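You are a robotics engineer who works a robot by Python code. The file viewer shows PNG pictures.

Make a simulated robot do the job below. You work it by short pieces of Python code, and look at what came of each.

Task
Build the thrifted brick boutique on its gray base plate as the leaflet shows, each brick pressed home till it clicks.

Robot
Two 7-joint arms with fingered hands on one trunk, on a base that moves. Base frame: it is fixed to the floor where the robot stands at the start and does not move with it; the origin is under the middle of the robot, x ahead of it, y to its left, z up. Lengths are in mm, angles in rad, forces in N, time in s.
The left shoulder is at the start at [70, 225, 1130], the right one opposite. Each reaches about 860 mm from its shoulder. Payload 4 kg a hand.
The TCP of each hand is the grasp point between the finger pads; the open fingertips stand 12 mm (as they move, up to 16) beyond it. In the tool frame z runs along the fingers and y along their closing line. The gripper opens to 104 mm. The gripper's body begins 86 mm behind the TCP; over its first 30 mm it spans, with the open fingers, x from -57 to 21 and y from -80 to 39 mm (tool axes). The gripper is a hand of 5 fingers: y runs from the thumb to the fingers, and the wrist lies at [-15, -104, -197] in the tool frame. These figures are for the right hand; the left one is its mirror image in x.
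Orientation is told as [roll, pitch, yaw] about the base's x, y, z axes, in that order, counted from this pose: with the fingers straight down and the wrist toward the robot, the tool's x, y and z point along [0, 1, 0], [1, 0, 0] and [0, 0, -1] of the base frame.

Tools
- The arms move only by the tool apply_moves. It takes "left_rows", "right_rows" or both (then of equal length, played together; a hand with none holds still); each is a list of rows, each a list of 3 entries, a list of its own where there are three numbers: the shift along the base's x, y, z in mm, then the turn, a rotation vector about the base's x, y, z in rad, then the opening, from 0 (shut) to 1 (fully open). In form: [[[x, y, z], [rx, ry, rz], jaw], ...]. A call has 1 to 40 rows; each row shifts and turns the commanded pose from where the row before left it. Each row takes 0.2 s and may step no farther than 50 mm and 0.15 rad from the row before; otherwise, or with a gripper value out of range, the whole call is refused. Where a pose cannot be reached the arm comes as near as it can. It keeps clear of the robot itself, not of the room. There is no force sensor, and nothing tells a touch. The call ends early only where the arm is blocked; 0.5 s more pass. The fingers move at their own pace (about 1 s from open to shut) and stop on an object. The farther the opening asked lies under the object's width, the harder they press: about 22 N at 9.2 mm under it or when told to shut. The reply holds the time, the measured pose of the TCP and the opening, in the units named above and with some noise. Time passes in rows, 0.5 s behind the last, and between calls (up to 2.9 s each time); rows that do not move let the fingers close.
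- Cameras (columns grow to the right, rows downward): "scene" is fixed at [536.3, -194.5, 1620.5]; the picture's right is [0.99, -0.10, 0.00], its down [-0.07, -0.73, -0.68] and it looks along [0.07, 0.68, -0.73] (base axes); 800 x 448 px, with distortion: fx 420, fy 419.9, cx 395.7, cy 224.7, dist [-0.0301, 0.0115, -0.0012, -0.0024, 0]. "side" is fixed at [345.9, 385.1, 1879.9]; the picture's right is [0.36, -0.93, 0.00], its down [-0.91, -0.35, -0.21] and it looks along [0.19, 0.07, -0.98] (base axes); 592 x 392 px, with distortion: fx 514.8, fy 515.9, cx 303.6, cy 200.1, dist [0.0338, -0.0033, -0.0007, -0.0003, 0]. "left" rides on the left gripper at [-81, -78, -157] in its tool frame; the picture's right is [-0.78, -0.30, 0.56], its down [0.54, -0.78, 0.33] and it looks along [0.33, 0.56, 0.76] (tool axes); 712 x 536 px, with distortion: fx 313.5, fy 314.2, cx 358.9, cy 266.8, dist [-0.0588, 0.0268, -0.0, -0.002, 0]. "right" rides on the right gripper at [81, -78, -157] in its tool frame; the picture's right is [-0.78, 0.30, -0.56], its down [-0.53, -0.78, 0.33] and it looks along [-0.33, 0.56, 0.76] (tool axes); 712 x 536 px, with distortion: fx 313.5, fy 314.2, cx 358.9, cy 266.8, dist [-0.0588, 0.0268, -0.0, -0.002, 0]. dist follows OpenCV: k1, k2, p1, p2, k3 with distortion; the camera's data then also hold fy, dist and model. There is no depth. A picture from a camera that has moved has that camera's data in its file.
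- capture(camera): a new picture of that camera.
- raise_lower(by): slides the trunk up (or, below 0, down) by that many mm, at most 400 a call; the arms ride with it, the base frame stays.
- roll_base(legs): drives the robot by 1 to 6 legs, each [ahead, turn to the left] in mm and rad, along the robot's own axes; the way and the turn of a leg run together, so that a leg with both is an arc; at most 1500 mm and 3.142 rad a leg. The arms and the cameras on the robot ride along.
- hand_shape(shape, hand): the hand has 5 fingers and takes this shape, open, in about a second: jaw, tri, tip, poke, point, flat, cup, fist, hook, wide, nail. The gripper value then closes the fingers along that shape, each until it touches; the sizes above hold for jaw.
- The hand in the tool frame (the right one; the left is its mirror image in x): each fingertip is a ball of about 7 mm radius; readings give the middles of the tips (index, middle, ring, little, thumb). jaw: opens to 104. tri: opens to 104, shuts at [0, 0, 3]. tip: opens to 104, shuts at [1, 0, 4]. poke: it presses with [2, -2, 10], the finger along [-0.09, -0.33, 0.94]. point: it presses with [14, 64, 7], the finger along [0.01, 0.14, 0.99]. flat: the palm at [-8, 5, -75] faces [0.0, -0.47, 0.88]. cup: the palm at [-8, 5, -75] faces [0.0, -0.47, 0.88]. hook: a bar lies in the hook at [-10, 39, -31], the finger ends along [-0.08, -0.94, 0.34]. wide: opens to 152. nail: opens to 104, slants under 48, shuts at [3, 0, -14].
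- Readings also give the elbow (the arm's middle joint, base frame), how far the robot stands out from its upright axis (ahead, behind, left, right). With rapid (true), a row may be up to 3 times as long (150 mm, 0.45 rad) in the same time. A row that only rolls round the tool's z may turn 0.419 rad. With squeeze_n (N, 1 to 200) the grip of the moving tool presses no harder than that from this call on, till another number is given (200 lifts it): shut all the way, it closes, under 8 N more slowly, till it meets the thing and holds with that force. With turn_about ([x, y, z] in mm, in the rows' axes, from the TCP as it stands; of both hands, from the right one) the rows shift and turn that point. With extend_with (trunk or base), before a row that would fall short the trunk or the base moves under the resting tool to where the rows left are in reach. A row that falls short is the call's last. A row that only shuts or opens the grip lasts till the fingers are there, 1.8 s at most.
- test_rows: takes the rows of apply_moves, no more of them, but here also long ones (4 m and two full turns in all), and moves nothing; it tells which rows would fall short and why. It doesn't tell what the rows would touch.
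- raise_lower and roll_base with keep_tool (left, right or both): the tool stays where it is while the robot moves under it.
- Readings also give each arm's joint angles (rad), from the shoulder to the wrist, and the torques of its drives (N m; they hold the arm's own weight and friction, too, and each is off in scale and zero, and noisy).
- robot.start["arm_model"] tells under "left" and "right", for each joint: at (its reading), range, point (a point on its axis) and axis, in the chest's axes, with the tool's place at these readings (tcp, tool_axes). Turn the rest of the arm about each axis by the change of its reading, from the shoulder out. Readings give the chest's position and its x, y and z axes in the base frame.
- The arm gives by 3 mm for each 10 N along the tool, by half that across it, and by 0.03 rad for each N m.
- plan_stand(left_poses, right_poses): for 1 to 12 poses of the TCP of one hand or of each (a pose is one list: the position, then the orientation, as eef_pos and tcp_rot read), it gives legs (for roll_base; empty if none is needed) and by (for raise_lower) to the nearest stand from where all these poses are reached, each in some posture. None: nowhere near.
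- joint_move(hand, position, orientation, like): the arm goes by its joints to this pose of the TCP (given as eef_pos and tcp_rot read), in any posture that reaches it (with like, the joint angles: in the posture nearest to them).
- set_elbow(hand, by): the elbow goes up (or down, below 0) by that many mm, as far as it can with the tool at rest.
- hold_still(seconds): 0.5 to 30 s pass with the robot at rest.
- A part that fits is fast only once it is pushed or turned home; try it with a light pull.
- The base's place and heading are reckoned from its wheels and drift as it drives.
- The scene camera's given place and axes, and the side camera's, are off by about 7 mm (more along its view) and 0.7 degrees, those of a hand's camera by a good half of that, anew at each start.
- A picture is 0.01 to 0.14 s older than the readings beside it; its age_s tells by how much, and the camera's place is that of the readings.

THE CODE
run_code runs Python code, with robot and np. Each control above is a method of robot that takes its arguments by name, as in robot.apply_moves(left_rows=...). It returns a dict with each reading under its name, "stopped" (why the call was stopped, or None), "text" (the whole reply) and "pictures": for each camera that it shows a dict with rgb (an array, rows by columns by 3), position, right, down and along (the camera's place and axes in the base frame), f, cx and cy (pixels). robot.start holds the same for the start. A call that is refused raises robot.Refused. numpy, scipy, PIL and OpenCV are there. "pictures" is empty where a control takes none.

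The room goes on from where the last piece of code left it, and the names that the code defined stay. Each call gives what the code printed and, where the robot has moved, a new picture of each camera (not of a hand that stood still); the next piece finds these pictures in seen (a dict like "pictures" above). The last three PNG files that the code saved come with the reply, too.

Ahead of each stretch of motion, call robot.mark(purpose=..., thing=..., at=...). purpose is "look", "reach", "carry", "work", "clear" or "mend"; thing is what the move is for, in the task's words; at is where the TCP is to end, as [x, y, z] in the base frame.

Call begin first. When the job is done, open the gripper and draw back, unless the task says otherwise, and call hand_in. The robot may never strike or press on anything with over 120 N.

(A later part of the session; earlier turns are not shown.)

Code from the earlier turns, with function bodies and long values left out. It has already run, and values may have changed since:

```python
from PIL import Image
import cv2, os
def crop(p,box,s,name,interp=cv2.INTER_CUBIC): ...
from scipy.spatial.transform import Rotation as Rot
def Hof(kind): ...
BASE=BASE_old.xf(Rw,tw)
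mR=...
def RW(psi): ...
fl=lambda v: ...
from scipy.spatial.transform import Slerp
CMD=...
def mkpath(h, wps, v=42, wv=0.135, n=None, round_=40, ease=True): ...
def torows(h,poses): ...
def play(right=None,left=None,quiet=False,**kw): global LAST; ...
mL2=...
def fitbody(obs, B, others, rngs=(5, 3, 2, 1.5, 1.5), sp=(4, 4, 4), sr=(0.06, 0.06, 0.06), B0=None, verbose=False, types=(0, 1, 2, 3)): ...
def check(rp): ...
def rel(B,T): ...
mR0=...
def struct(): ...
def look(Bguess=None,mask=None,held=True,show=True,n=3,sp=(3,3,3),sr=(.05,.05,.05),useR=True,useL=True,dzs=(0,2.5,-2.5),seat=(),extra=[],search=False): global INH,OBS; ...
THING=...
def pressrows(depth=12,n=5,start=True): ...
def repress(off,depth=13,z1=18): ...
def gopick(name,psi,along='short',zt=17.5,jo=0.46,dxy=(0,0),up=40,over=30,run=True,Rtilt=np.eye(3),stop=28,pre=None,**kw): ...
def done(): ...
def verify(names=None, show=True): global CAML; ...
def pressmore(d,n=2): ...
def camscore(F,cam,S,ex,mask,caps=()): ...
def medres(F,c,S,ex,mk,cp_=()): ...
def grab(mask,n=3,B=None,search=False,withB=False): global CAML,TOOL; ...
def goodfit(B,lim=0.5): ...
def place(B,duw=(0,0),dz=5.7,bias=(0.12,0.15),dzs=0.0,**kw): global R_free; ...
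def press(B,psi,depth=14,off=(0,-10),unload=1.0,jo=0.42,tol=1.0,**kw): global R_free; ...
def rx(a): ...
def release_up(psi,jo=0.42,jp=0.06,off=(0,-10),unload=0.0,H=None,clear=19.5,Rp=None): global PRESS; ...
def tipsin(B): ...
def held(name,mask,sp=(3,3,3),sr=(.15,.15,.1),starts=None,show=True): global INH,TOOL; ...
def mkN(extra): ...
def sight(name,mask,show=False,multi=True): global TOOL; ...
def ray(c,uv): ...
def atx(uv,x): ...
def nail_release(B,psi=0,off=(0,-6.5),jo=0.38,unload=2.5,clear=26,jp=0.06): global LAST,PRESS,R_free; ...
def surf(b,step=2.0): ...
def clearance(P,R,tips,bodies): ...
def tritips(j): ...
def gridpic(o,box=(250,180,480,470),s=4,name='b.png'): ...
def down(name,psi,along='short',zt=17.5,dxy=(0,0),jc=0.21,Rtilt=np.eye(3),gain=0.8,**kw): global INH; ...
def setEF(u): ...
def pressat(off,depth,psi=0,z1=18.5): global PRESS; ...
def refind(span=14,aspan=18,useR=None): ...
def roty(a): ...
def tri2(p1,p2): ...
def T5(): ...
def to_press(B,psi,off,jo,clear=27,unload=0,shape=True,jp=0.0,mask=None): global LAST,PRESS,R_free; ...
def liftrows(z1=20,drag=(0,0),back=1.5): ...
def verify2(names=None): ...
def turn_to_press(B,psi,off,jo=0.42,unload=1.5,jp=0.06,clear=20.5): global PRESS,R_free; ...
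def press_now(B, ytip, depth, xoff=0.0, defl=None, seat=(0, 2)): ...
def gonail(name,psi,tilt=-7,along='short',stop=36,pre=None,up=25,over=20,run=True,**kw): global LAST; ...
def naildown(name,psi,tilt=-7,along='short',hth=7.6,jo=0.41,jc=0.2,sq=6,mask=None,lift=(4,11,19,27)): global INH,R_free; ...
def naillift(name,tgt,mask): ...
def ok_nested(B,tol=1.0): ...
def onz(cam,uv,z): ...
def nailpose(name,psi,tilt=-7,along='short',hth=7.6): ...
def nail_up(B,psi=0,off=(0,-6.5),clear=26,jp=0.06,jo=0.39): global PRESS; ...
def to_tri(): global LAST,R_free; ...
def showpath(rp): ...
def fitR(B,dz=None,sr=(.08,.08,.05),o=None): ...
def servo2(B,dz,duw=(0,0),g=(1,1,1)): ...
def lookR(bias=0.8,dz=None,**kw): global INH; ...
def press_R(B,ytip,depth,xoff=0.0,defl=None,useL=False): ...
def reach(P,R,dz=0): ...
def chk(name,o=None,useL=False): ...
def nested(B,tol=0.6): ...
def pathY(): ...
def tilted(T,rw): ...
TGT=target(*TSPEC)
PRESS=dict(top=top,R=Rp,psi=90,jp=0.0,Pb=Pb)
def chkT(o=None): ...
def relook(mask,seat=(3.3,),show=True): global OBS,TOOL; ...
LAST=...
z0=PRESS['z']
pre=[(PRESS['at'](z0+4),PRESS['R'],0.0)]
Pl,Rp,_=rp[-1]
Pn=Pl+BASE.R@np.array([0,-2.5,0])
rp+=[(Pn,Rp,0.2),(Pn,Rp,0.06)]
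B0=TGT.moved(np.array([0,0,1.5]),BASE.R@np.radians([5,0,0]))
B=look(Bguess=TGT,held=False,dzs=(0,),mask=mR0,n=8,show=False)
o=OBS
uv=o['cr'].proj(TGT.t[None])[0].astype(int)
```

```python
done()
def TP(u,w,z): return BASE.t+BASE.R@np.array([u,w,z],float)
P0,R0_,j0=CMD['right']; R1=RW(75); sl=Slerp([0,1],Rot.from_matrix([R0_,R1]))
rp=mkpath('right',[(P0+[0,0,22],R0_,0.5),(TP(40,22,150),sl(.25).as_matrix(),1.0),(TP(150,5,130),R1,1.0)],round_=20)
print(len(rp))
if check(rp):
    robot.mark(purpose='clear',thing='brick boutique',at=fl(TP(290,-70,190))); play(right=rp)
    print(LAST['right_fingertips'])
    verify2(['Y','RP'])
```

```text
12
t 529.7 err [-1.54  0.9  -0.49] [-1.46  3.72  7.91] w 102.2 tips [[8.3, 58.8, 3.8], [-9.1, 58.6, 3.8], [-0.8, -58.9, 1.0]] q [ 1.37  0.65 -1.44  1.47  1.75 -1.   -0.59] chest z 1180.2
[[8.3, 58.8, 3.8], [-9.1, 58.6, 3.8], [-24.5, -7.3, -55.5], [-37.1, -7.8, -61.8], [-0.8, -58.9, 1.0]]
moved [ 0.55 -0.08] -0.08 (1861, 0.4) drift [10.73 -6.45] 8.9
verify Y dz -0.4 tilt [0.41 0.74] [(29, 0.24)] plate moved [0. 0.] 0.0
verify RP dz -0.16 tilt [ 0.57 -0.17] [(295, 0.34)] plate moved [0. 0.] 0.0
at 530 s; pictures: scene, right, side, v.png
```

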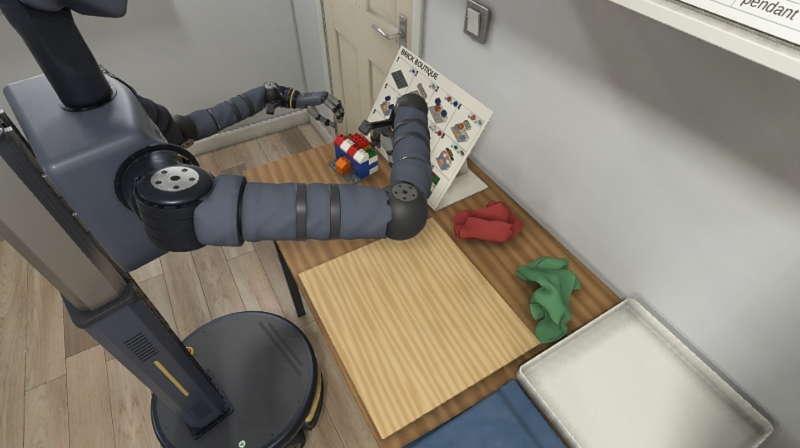

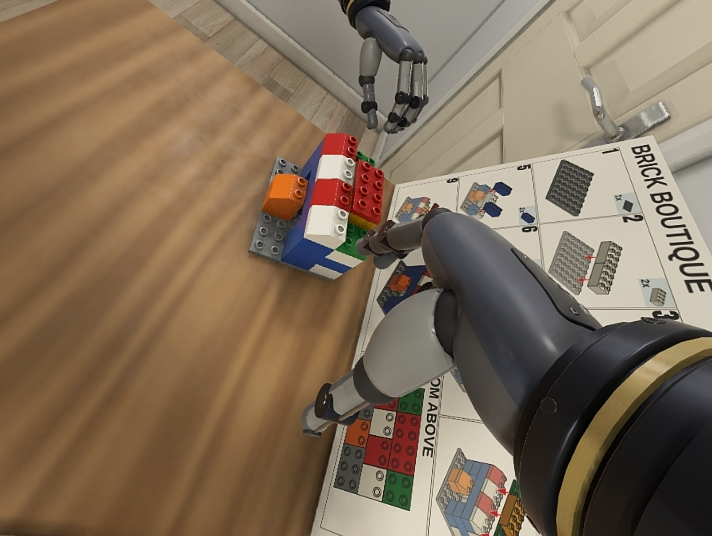

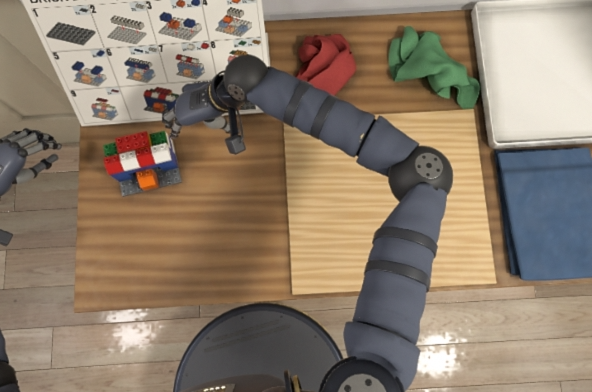

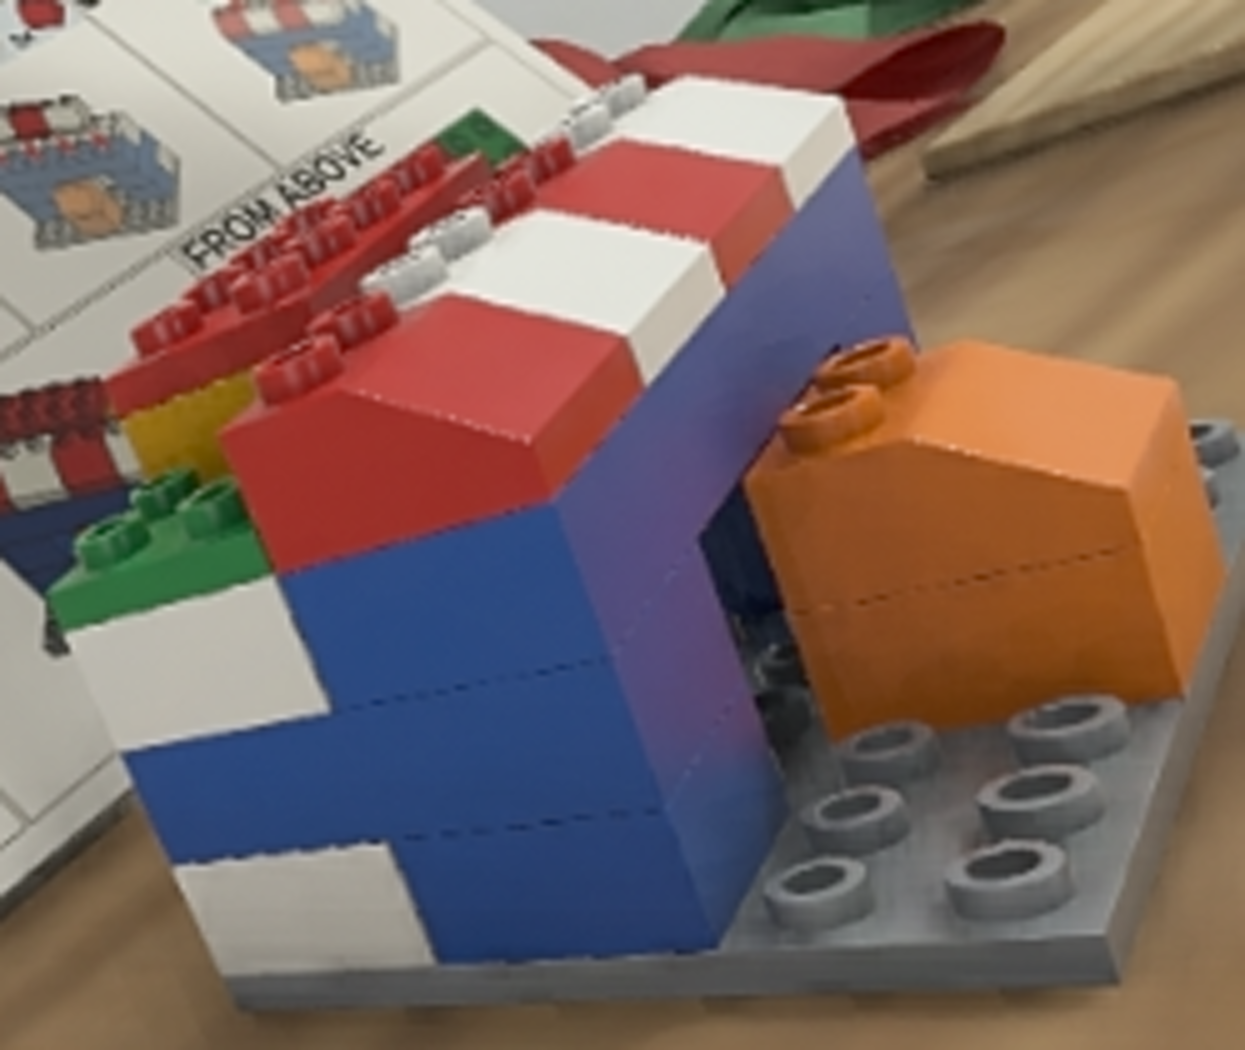

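```python
OBS=o=grab(mR,8); S=struct()
for b in S[1:]:
    obs=[(o['Fr'],o['cr'],mR,()),(o['Fl'],o['cl'],mL2,o['caps'])]
    Bq=fitbody(obs,b,[x for x in S if x is not b],rngs=(2,1.5,1.2),sp=(.1,.1,3),sr=(.03,.03,.002)); d,a=rel(Bq,b); print(b.name,'dz',round(d[2],2),'+-',round(Bq.sd[2],2),'tilt',a[:2],Bq.q)
img=np.clip(255*(o['pr']['f32']/255.)**.75,0,255).astype(np.uint8)
Image.fromarray(np.ascontiguousarray(np.rot90(cv2.resize(img[120:295,238:400],None,fx=7,fy=7,interpolation=cv2.INTER_CUBIC)))).save('b.png')
Image.fromarray(np.ascontiguousarray(np.rot90(cv2.resize(img[370:536,320:530],None,fx=5,fy=5,interpolation=cv2.INTER_CUBIC)))).save('c.png')
li=np.clip(255*(o['pl']['f32']/255.)**.8,0,255).astype(np.uint8); Image.fromarray(cv2.resize(li,None,fx=2,fy=2,interpolation=cv2.INTER_CUBIC)).save('a.png')
```

```text
plate moved [ 0. -0.] -0.00 fitR (2215, 0.24) fitL (1863, 0.39)
W3 dz -0.18 +- 0.97 tilt [-0.39 -0.39] [(76, 0.1), (0, 0)]
W1 dz 0.35 +- 0.63 tilt [ 0.1  -0.26] [(0, 0), (76, 0.12)]
B2a dz 0.28 +- 0.56 tilt [-0.56  0.16] [(112, 0.13), (3, 0.37)]
B2b dz 0.41 +- 0.27 tilt [ 0.06 -1.04] [(33, 0.19), (111, 0.23)]
O2 dz 0.57 +- 0.2 tilt [-0.07  0.59] [(122, 0.19), (98, 0.17)]
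W2 dz 0.0 +- 3.0 tilt [0. 0.] [(0, 0), (0, 0)]
OS dz -0.02 +- 0.07 tilt [0.35 0.  ] [(221, 0.21), (198, 0.26)]
B4b dz 0.3 +- 0.43 tilt [-0.11  0.33] [(122, 0.1), (16, 0.17)]
B4a dz -0.05 +- 0.26 tilt [0.42 0.33] [(38, 0.13), (139, 0.2)]
W5 dz 0.08 +- 0.88 tilt [-0.24 -0.17] [(69, 0.1), (0, 0)]
W4 dz 0.32 +- 0.65 tilt [ 0.01 -0.14] [(0, 0), (76, 0.11)]
B8 dz 0.15 +- 0.09 tilt [-0.2   0.03] [(233, 0.17), (239, 0.12)]
WSb dz -0.06 +- 0.07 tilt [-0.04 -0.13] [(239, 0.2), (147, 0.28)]
RSb dz 0.04 +- 0.07 tilt [-0.44 -0.  ] [(174, 0.38), (159, 0.24)]
WSa dz -0.07 +- 0.06 tilt [ 0.13 -0.19] [(197, 0.22), (161, 0.27)]
RSa dz 0.0 +- 0.06 tilt [-0.02 -0.03] [(171, 0.27), (219, 0.34)]
Ga dz -0.24 +- 0.28 tilt [ 0.48 -0.42] [(106, 0.24), (0, 0)]
Gb dz -0.02 +- 0.12 tilt [0.16 0.39] [(50, 0.2), (134, 0.32)]
Y dz 0.3 +- 0.13 tilt [ 0.15 -0.31] [(85, 0.23), (37, 0.32)]
RP dz -0.07 +- 0.06 tilt [ 0.61 -0.19] [(413, 0.2), (303, 0.33)]
at 530 s; pictures: b.png, c.png, a.png
```

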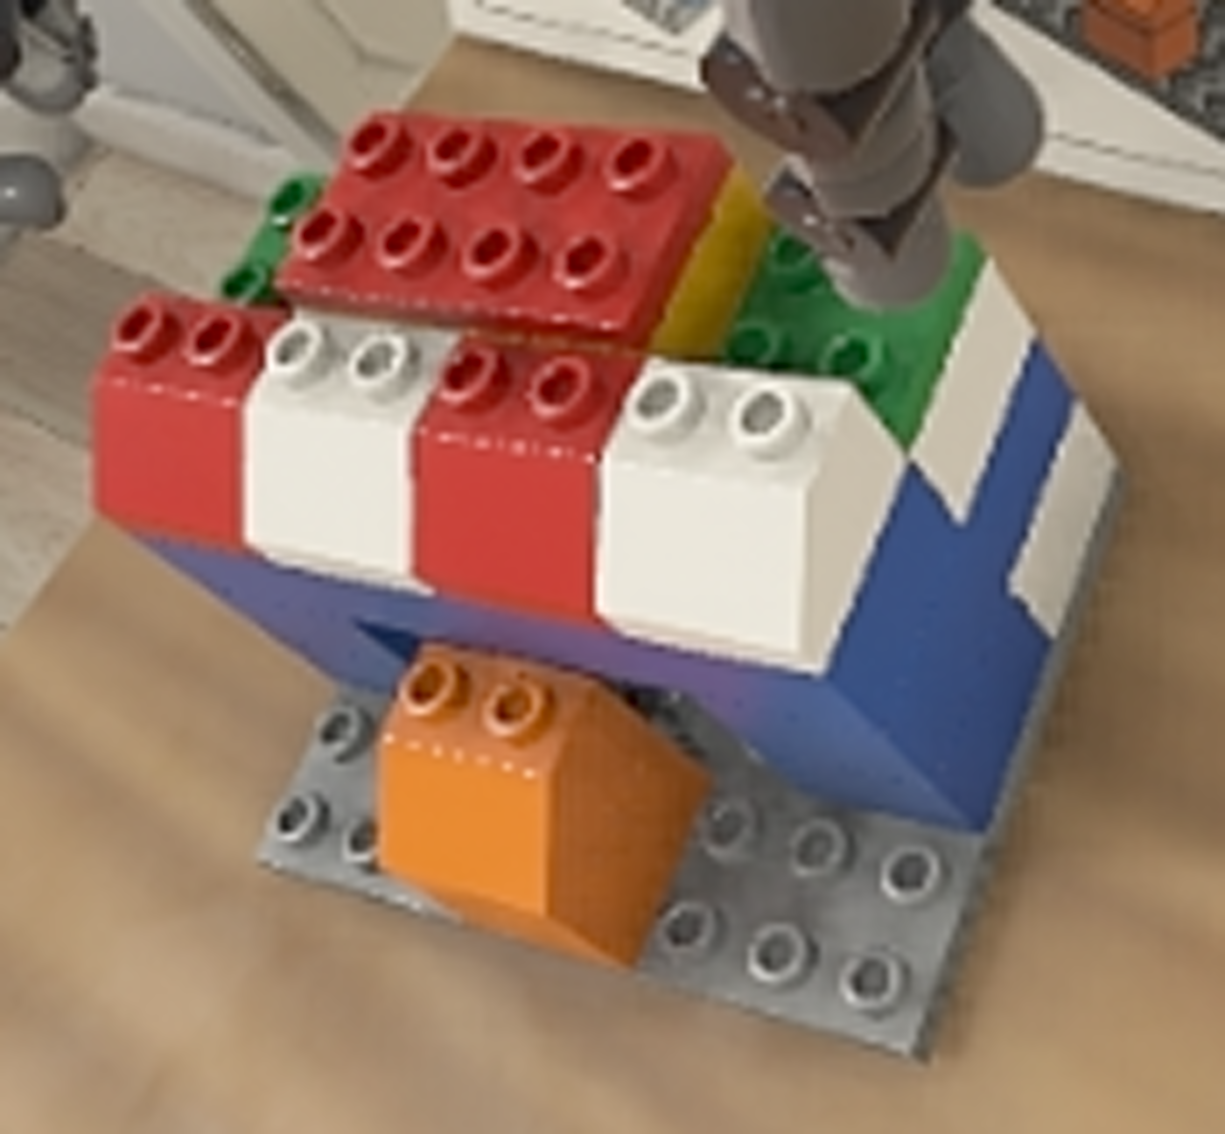

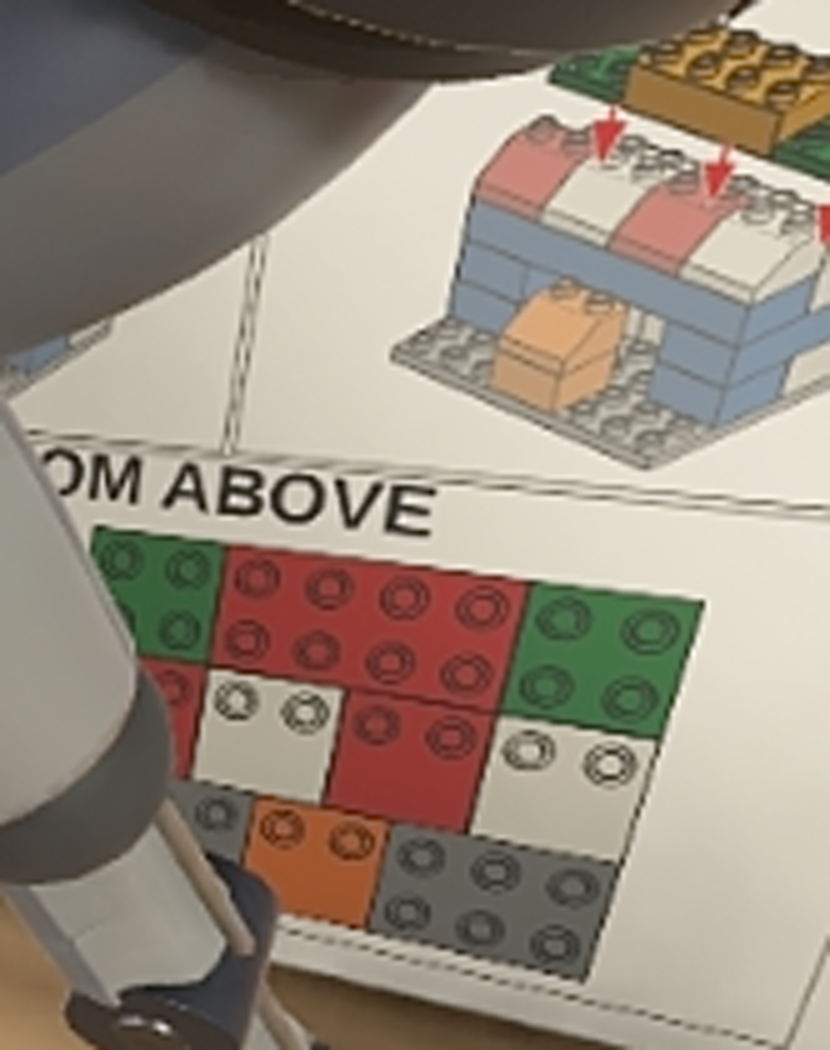

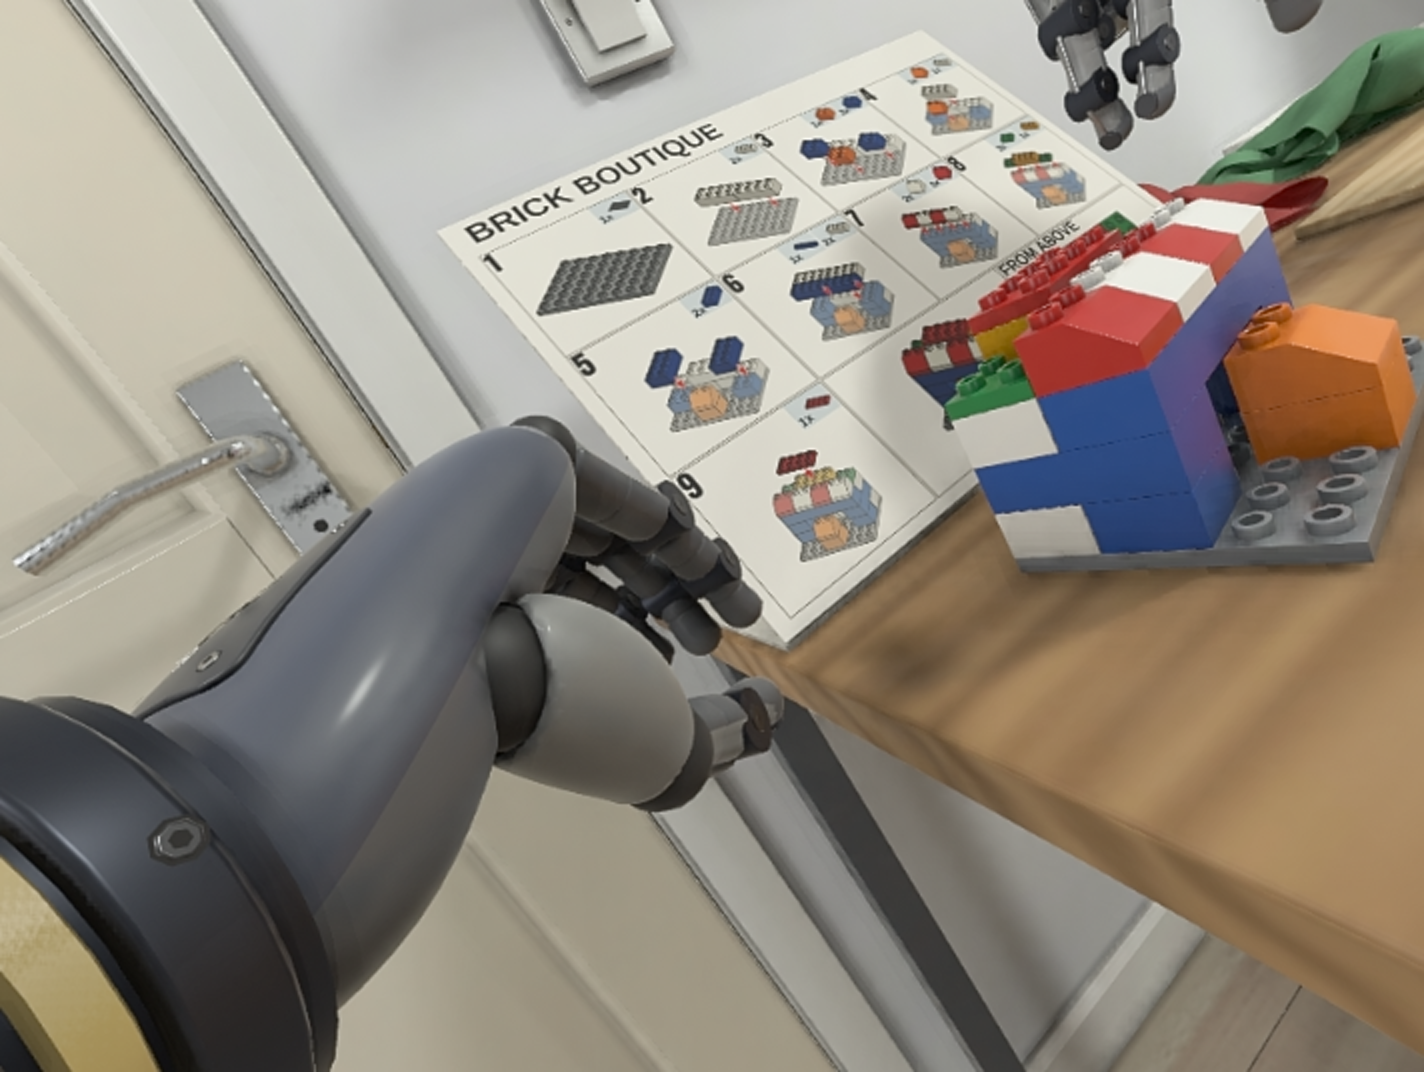

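```python
PL,RL,jl=CMD['left']; PLe=PL-RL[:,2]*110
rr=mkpath('right',[(TP(290,-70,190),CMD['right'][1],1.0)])
rl=mkpath('left',[(PL-RL[:,2]*35,RL,jl),(PLe,RL,1.0)],n=len(rr),round_=0)
t=robot.test_rows(right_rows=torows('right',rr),left_rows=torows('left',rl))['text']; print(t)
if 'fall short' not in t:
    robot.mark(purpose='clear',thing='brick boutique',at=fl(TP(290,-70,190))); play(right=rr,left=rl)
    print(LAST['left_gripper_width'],LAST['right_gripper_width'],LAST['stopped'])
    for nm,box in (('scene',(300,100,420,210)),('side',(70,100,210,220))):
        crop(robot.capture(camera=nm)['pictures'][nm]['rgb'],box,7,nm+'_z.png')
```

```text
every row is in reach
left fingertips at the last pose, as now bent (base frame): [[396.0, 1008.0, 935.0], [399.0, 1024.0, 932.0], [400.0, 1041.0, 933.0], [397.0, 1059.0, 941.0], [374.0, 1015.0, 914.0]]
right fingertips at the last pose, as now bent (base frame): [[583.0, 587.0, 983.0], [600.0, 594.0, 982.0], [639.0, 538.0, 1042.0], [650.0, 542.0, 1048.0], [635.0, 480.0, 984.0]]
t 531.5 err [-0.47  2.13 -0.99] [-1.45  3.73  5.91] w 102.2 tips [[8.3, 58.8, 3.8], [-9.1, 58.6, 3.8], [-0.8, -58.9, 1.0]] q [ 1.38  1.1  -1.33  1.78  1.91 -1.15 -0.7 ] chest z 1183.8
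95.8 102.2 None
at 532 s; pictures: scene, right, left, side, scene_z.png, side_z.png
```

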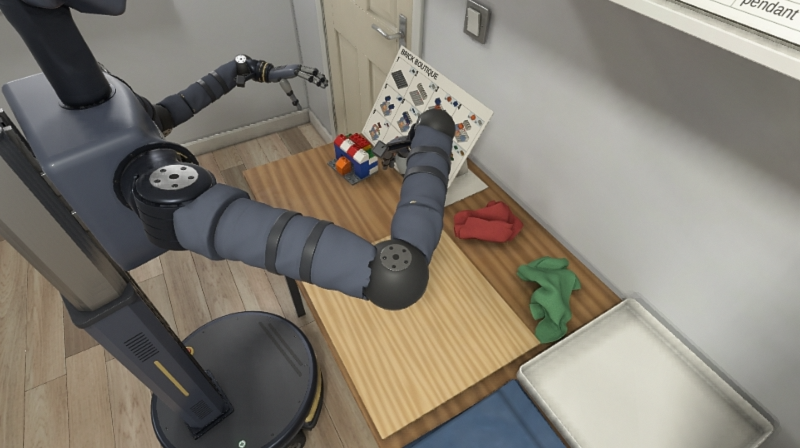

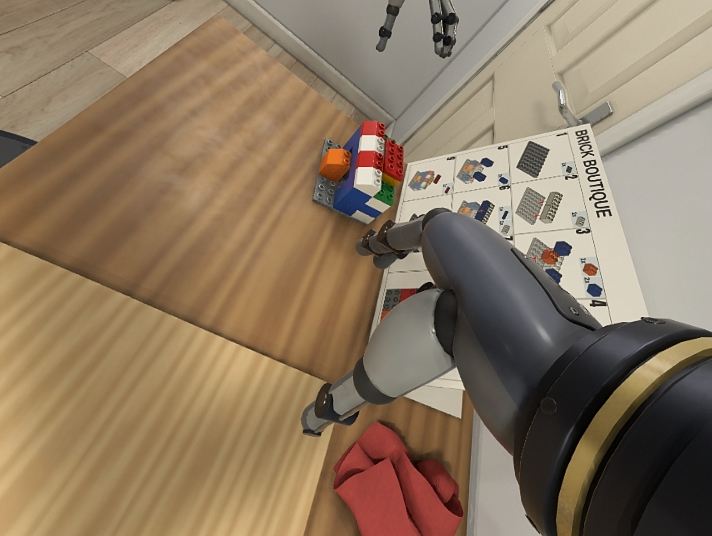

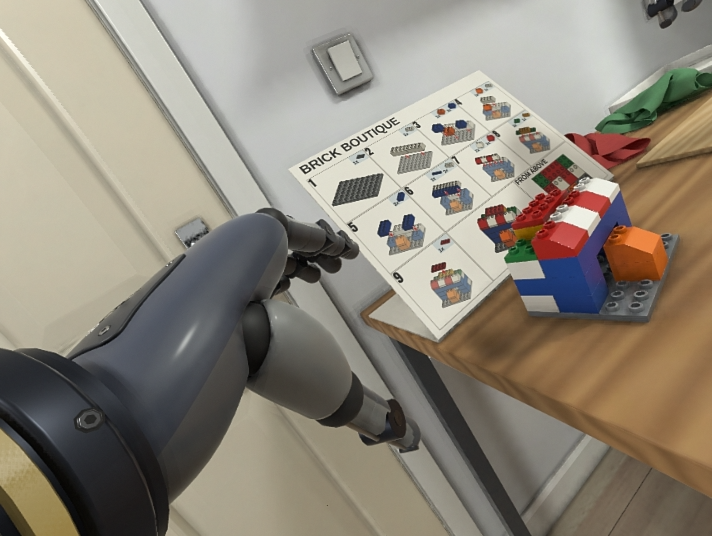

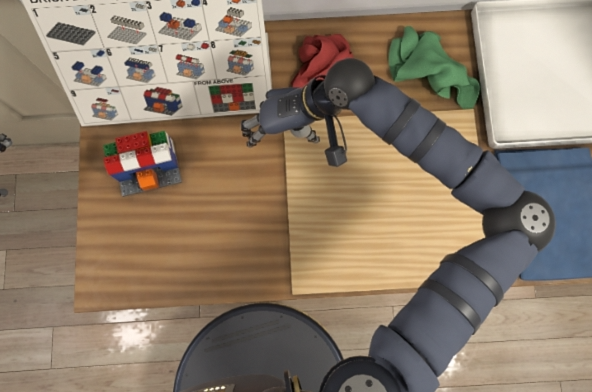

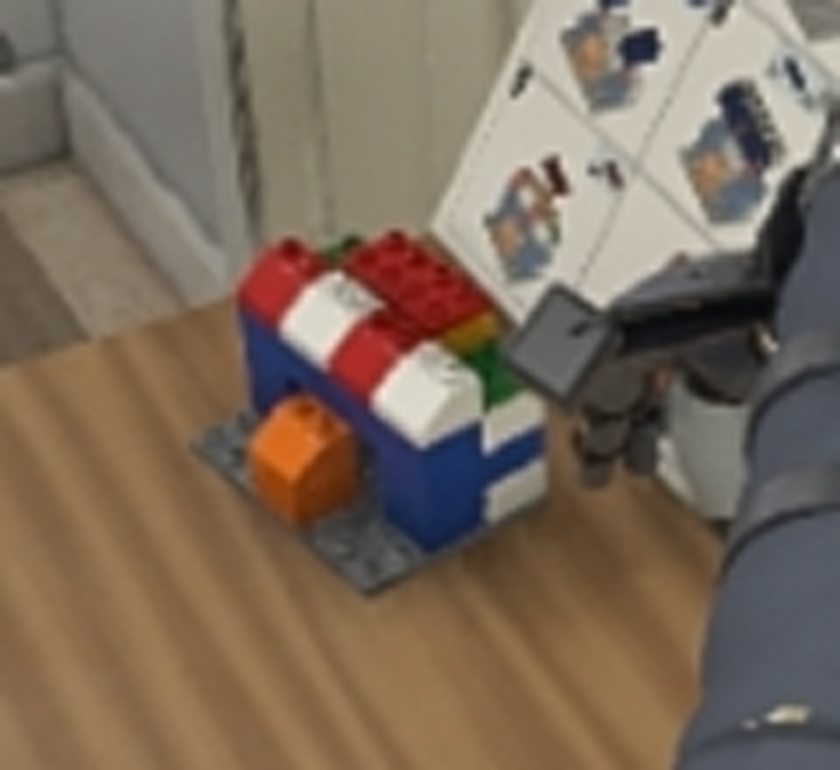

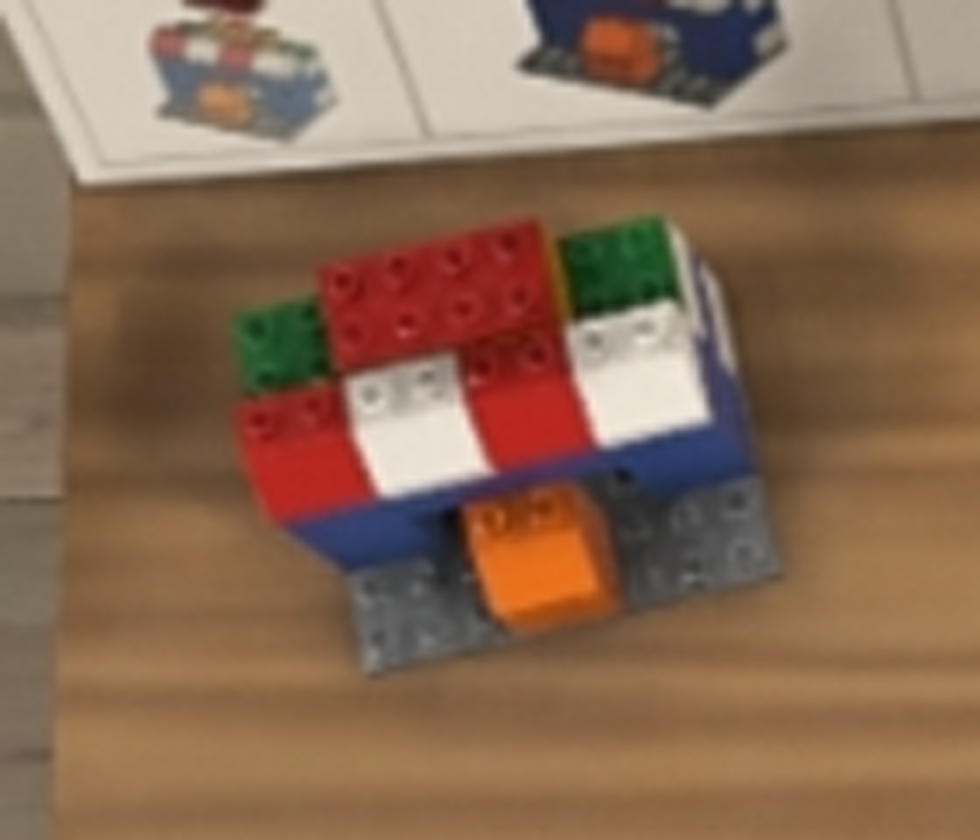

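Request:
hand_in()

```text
Handed in.
```

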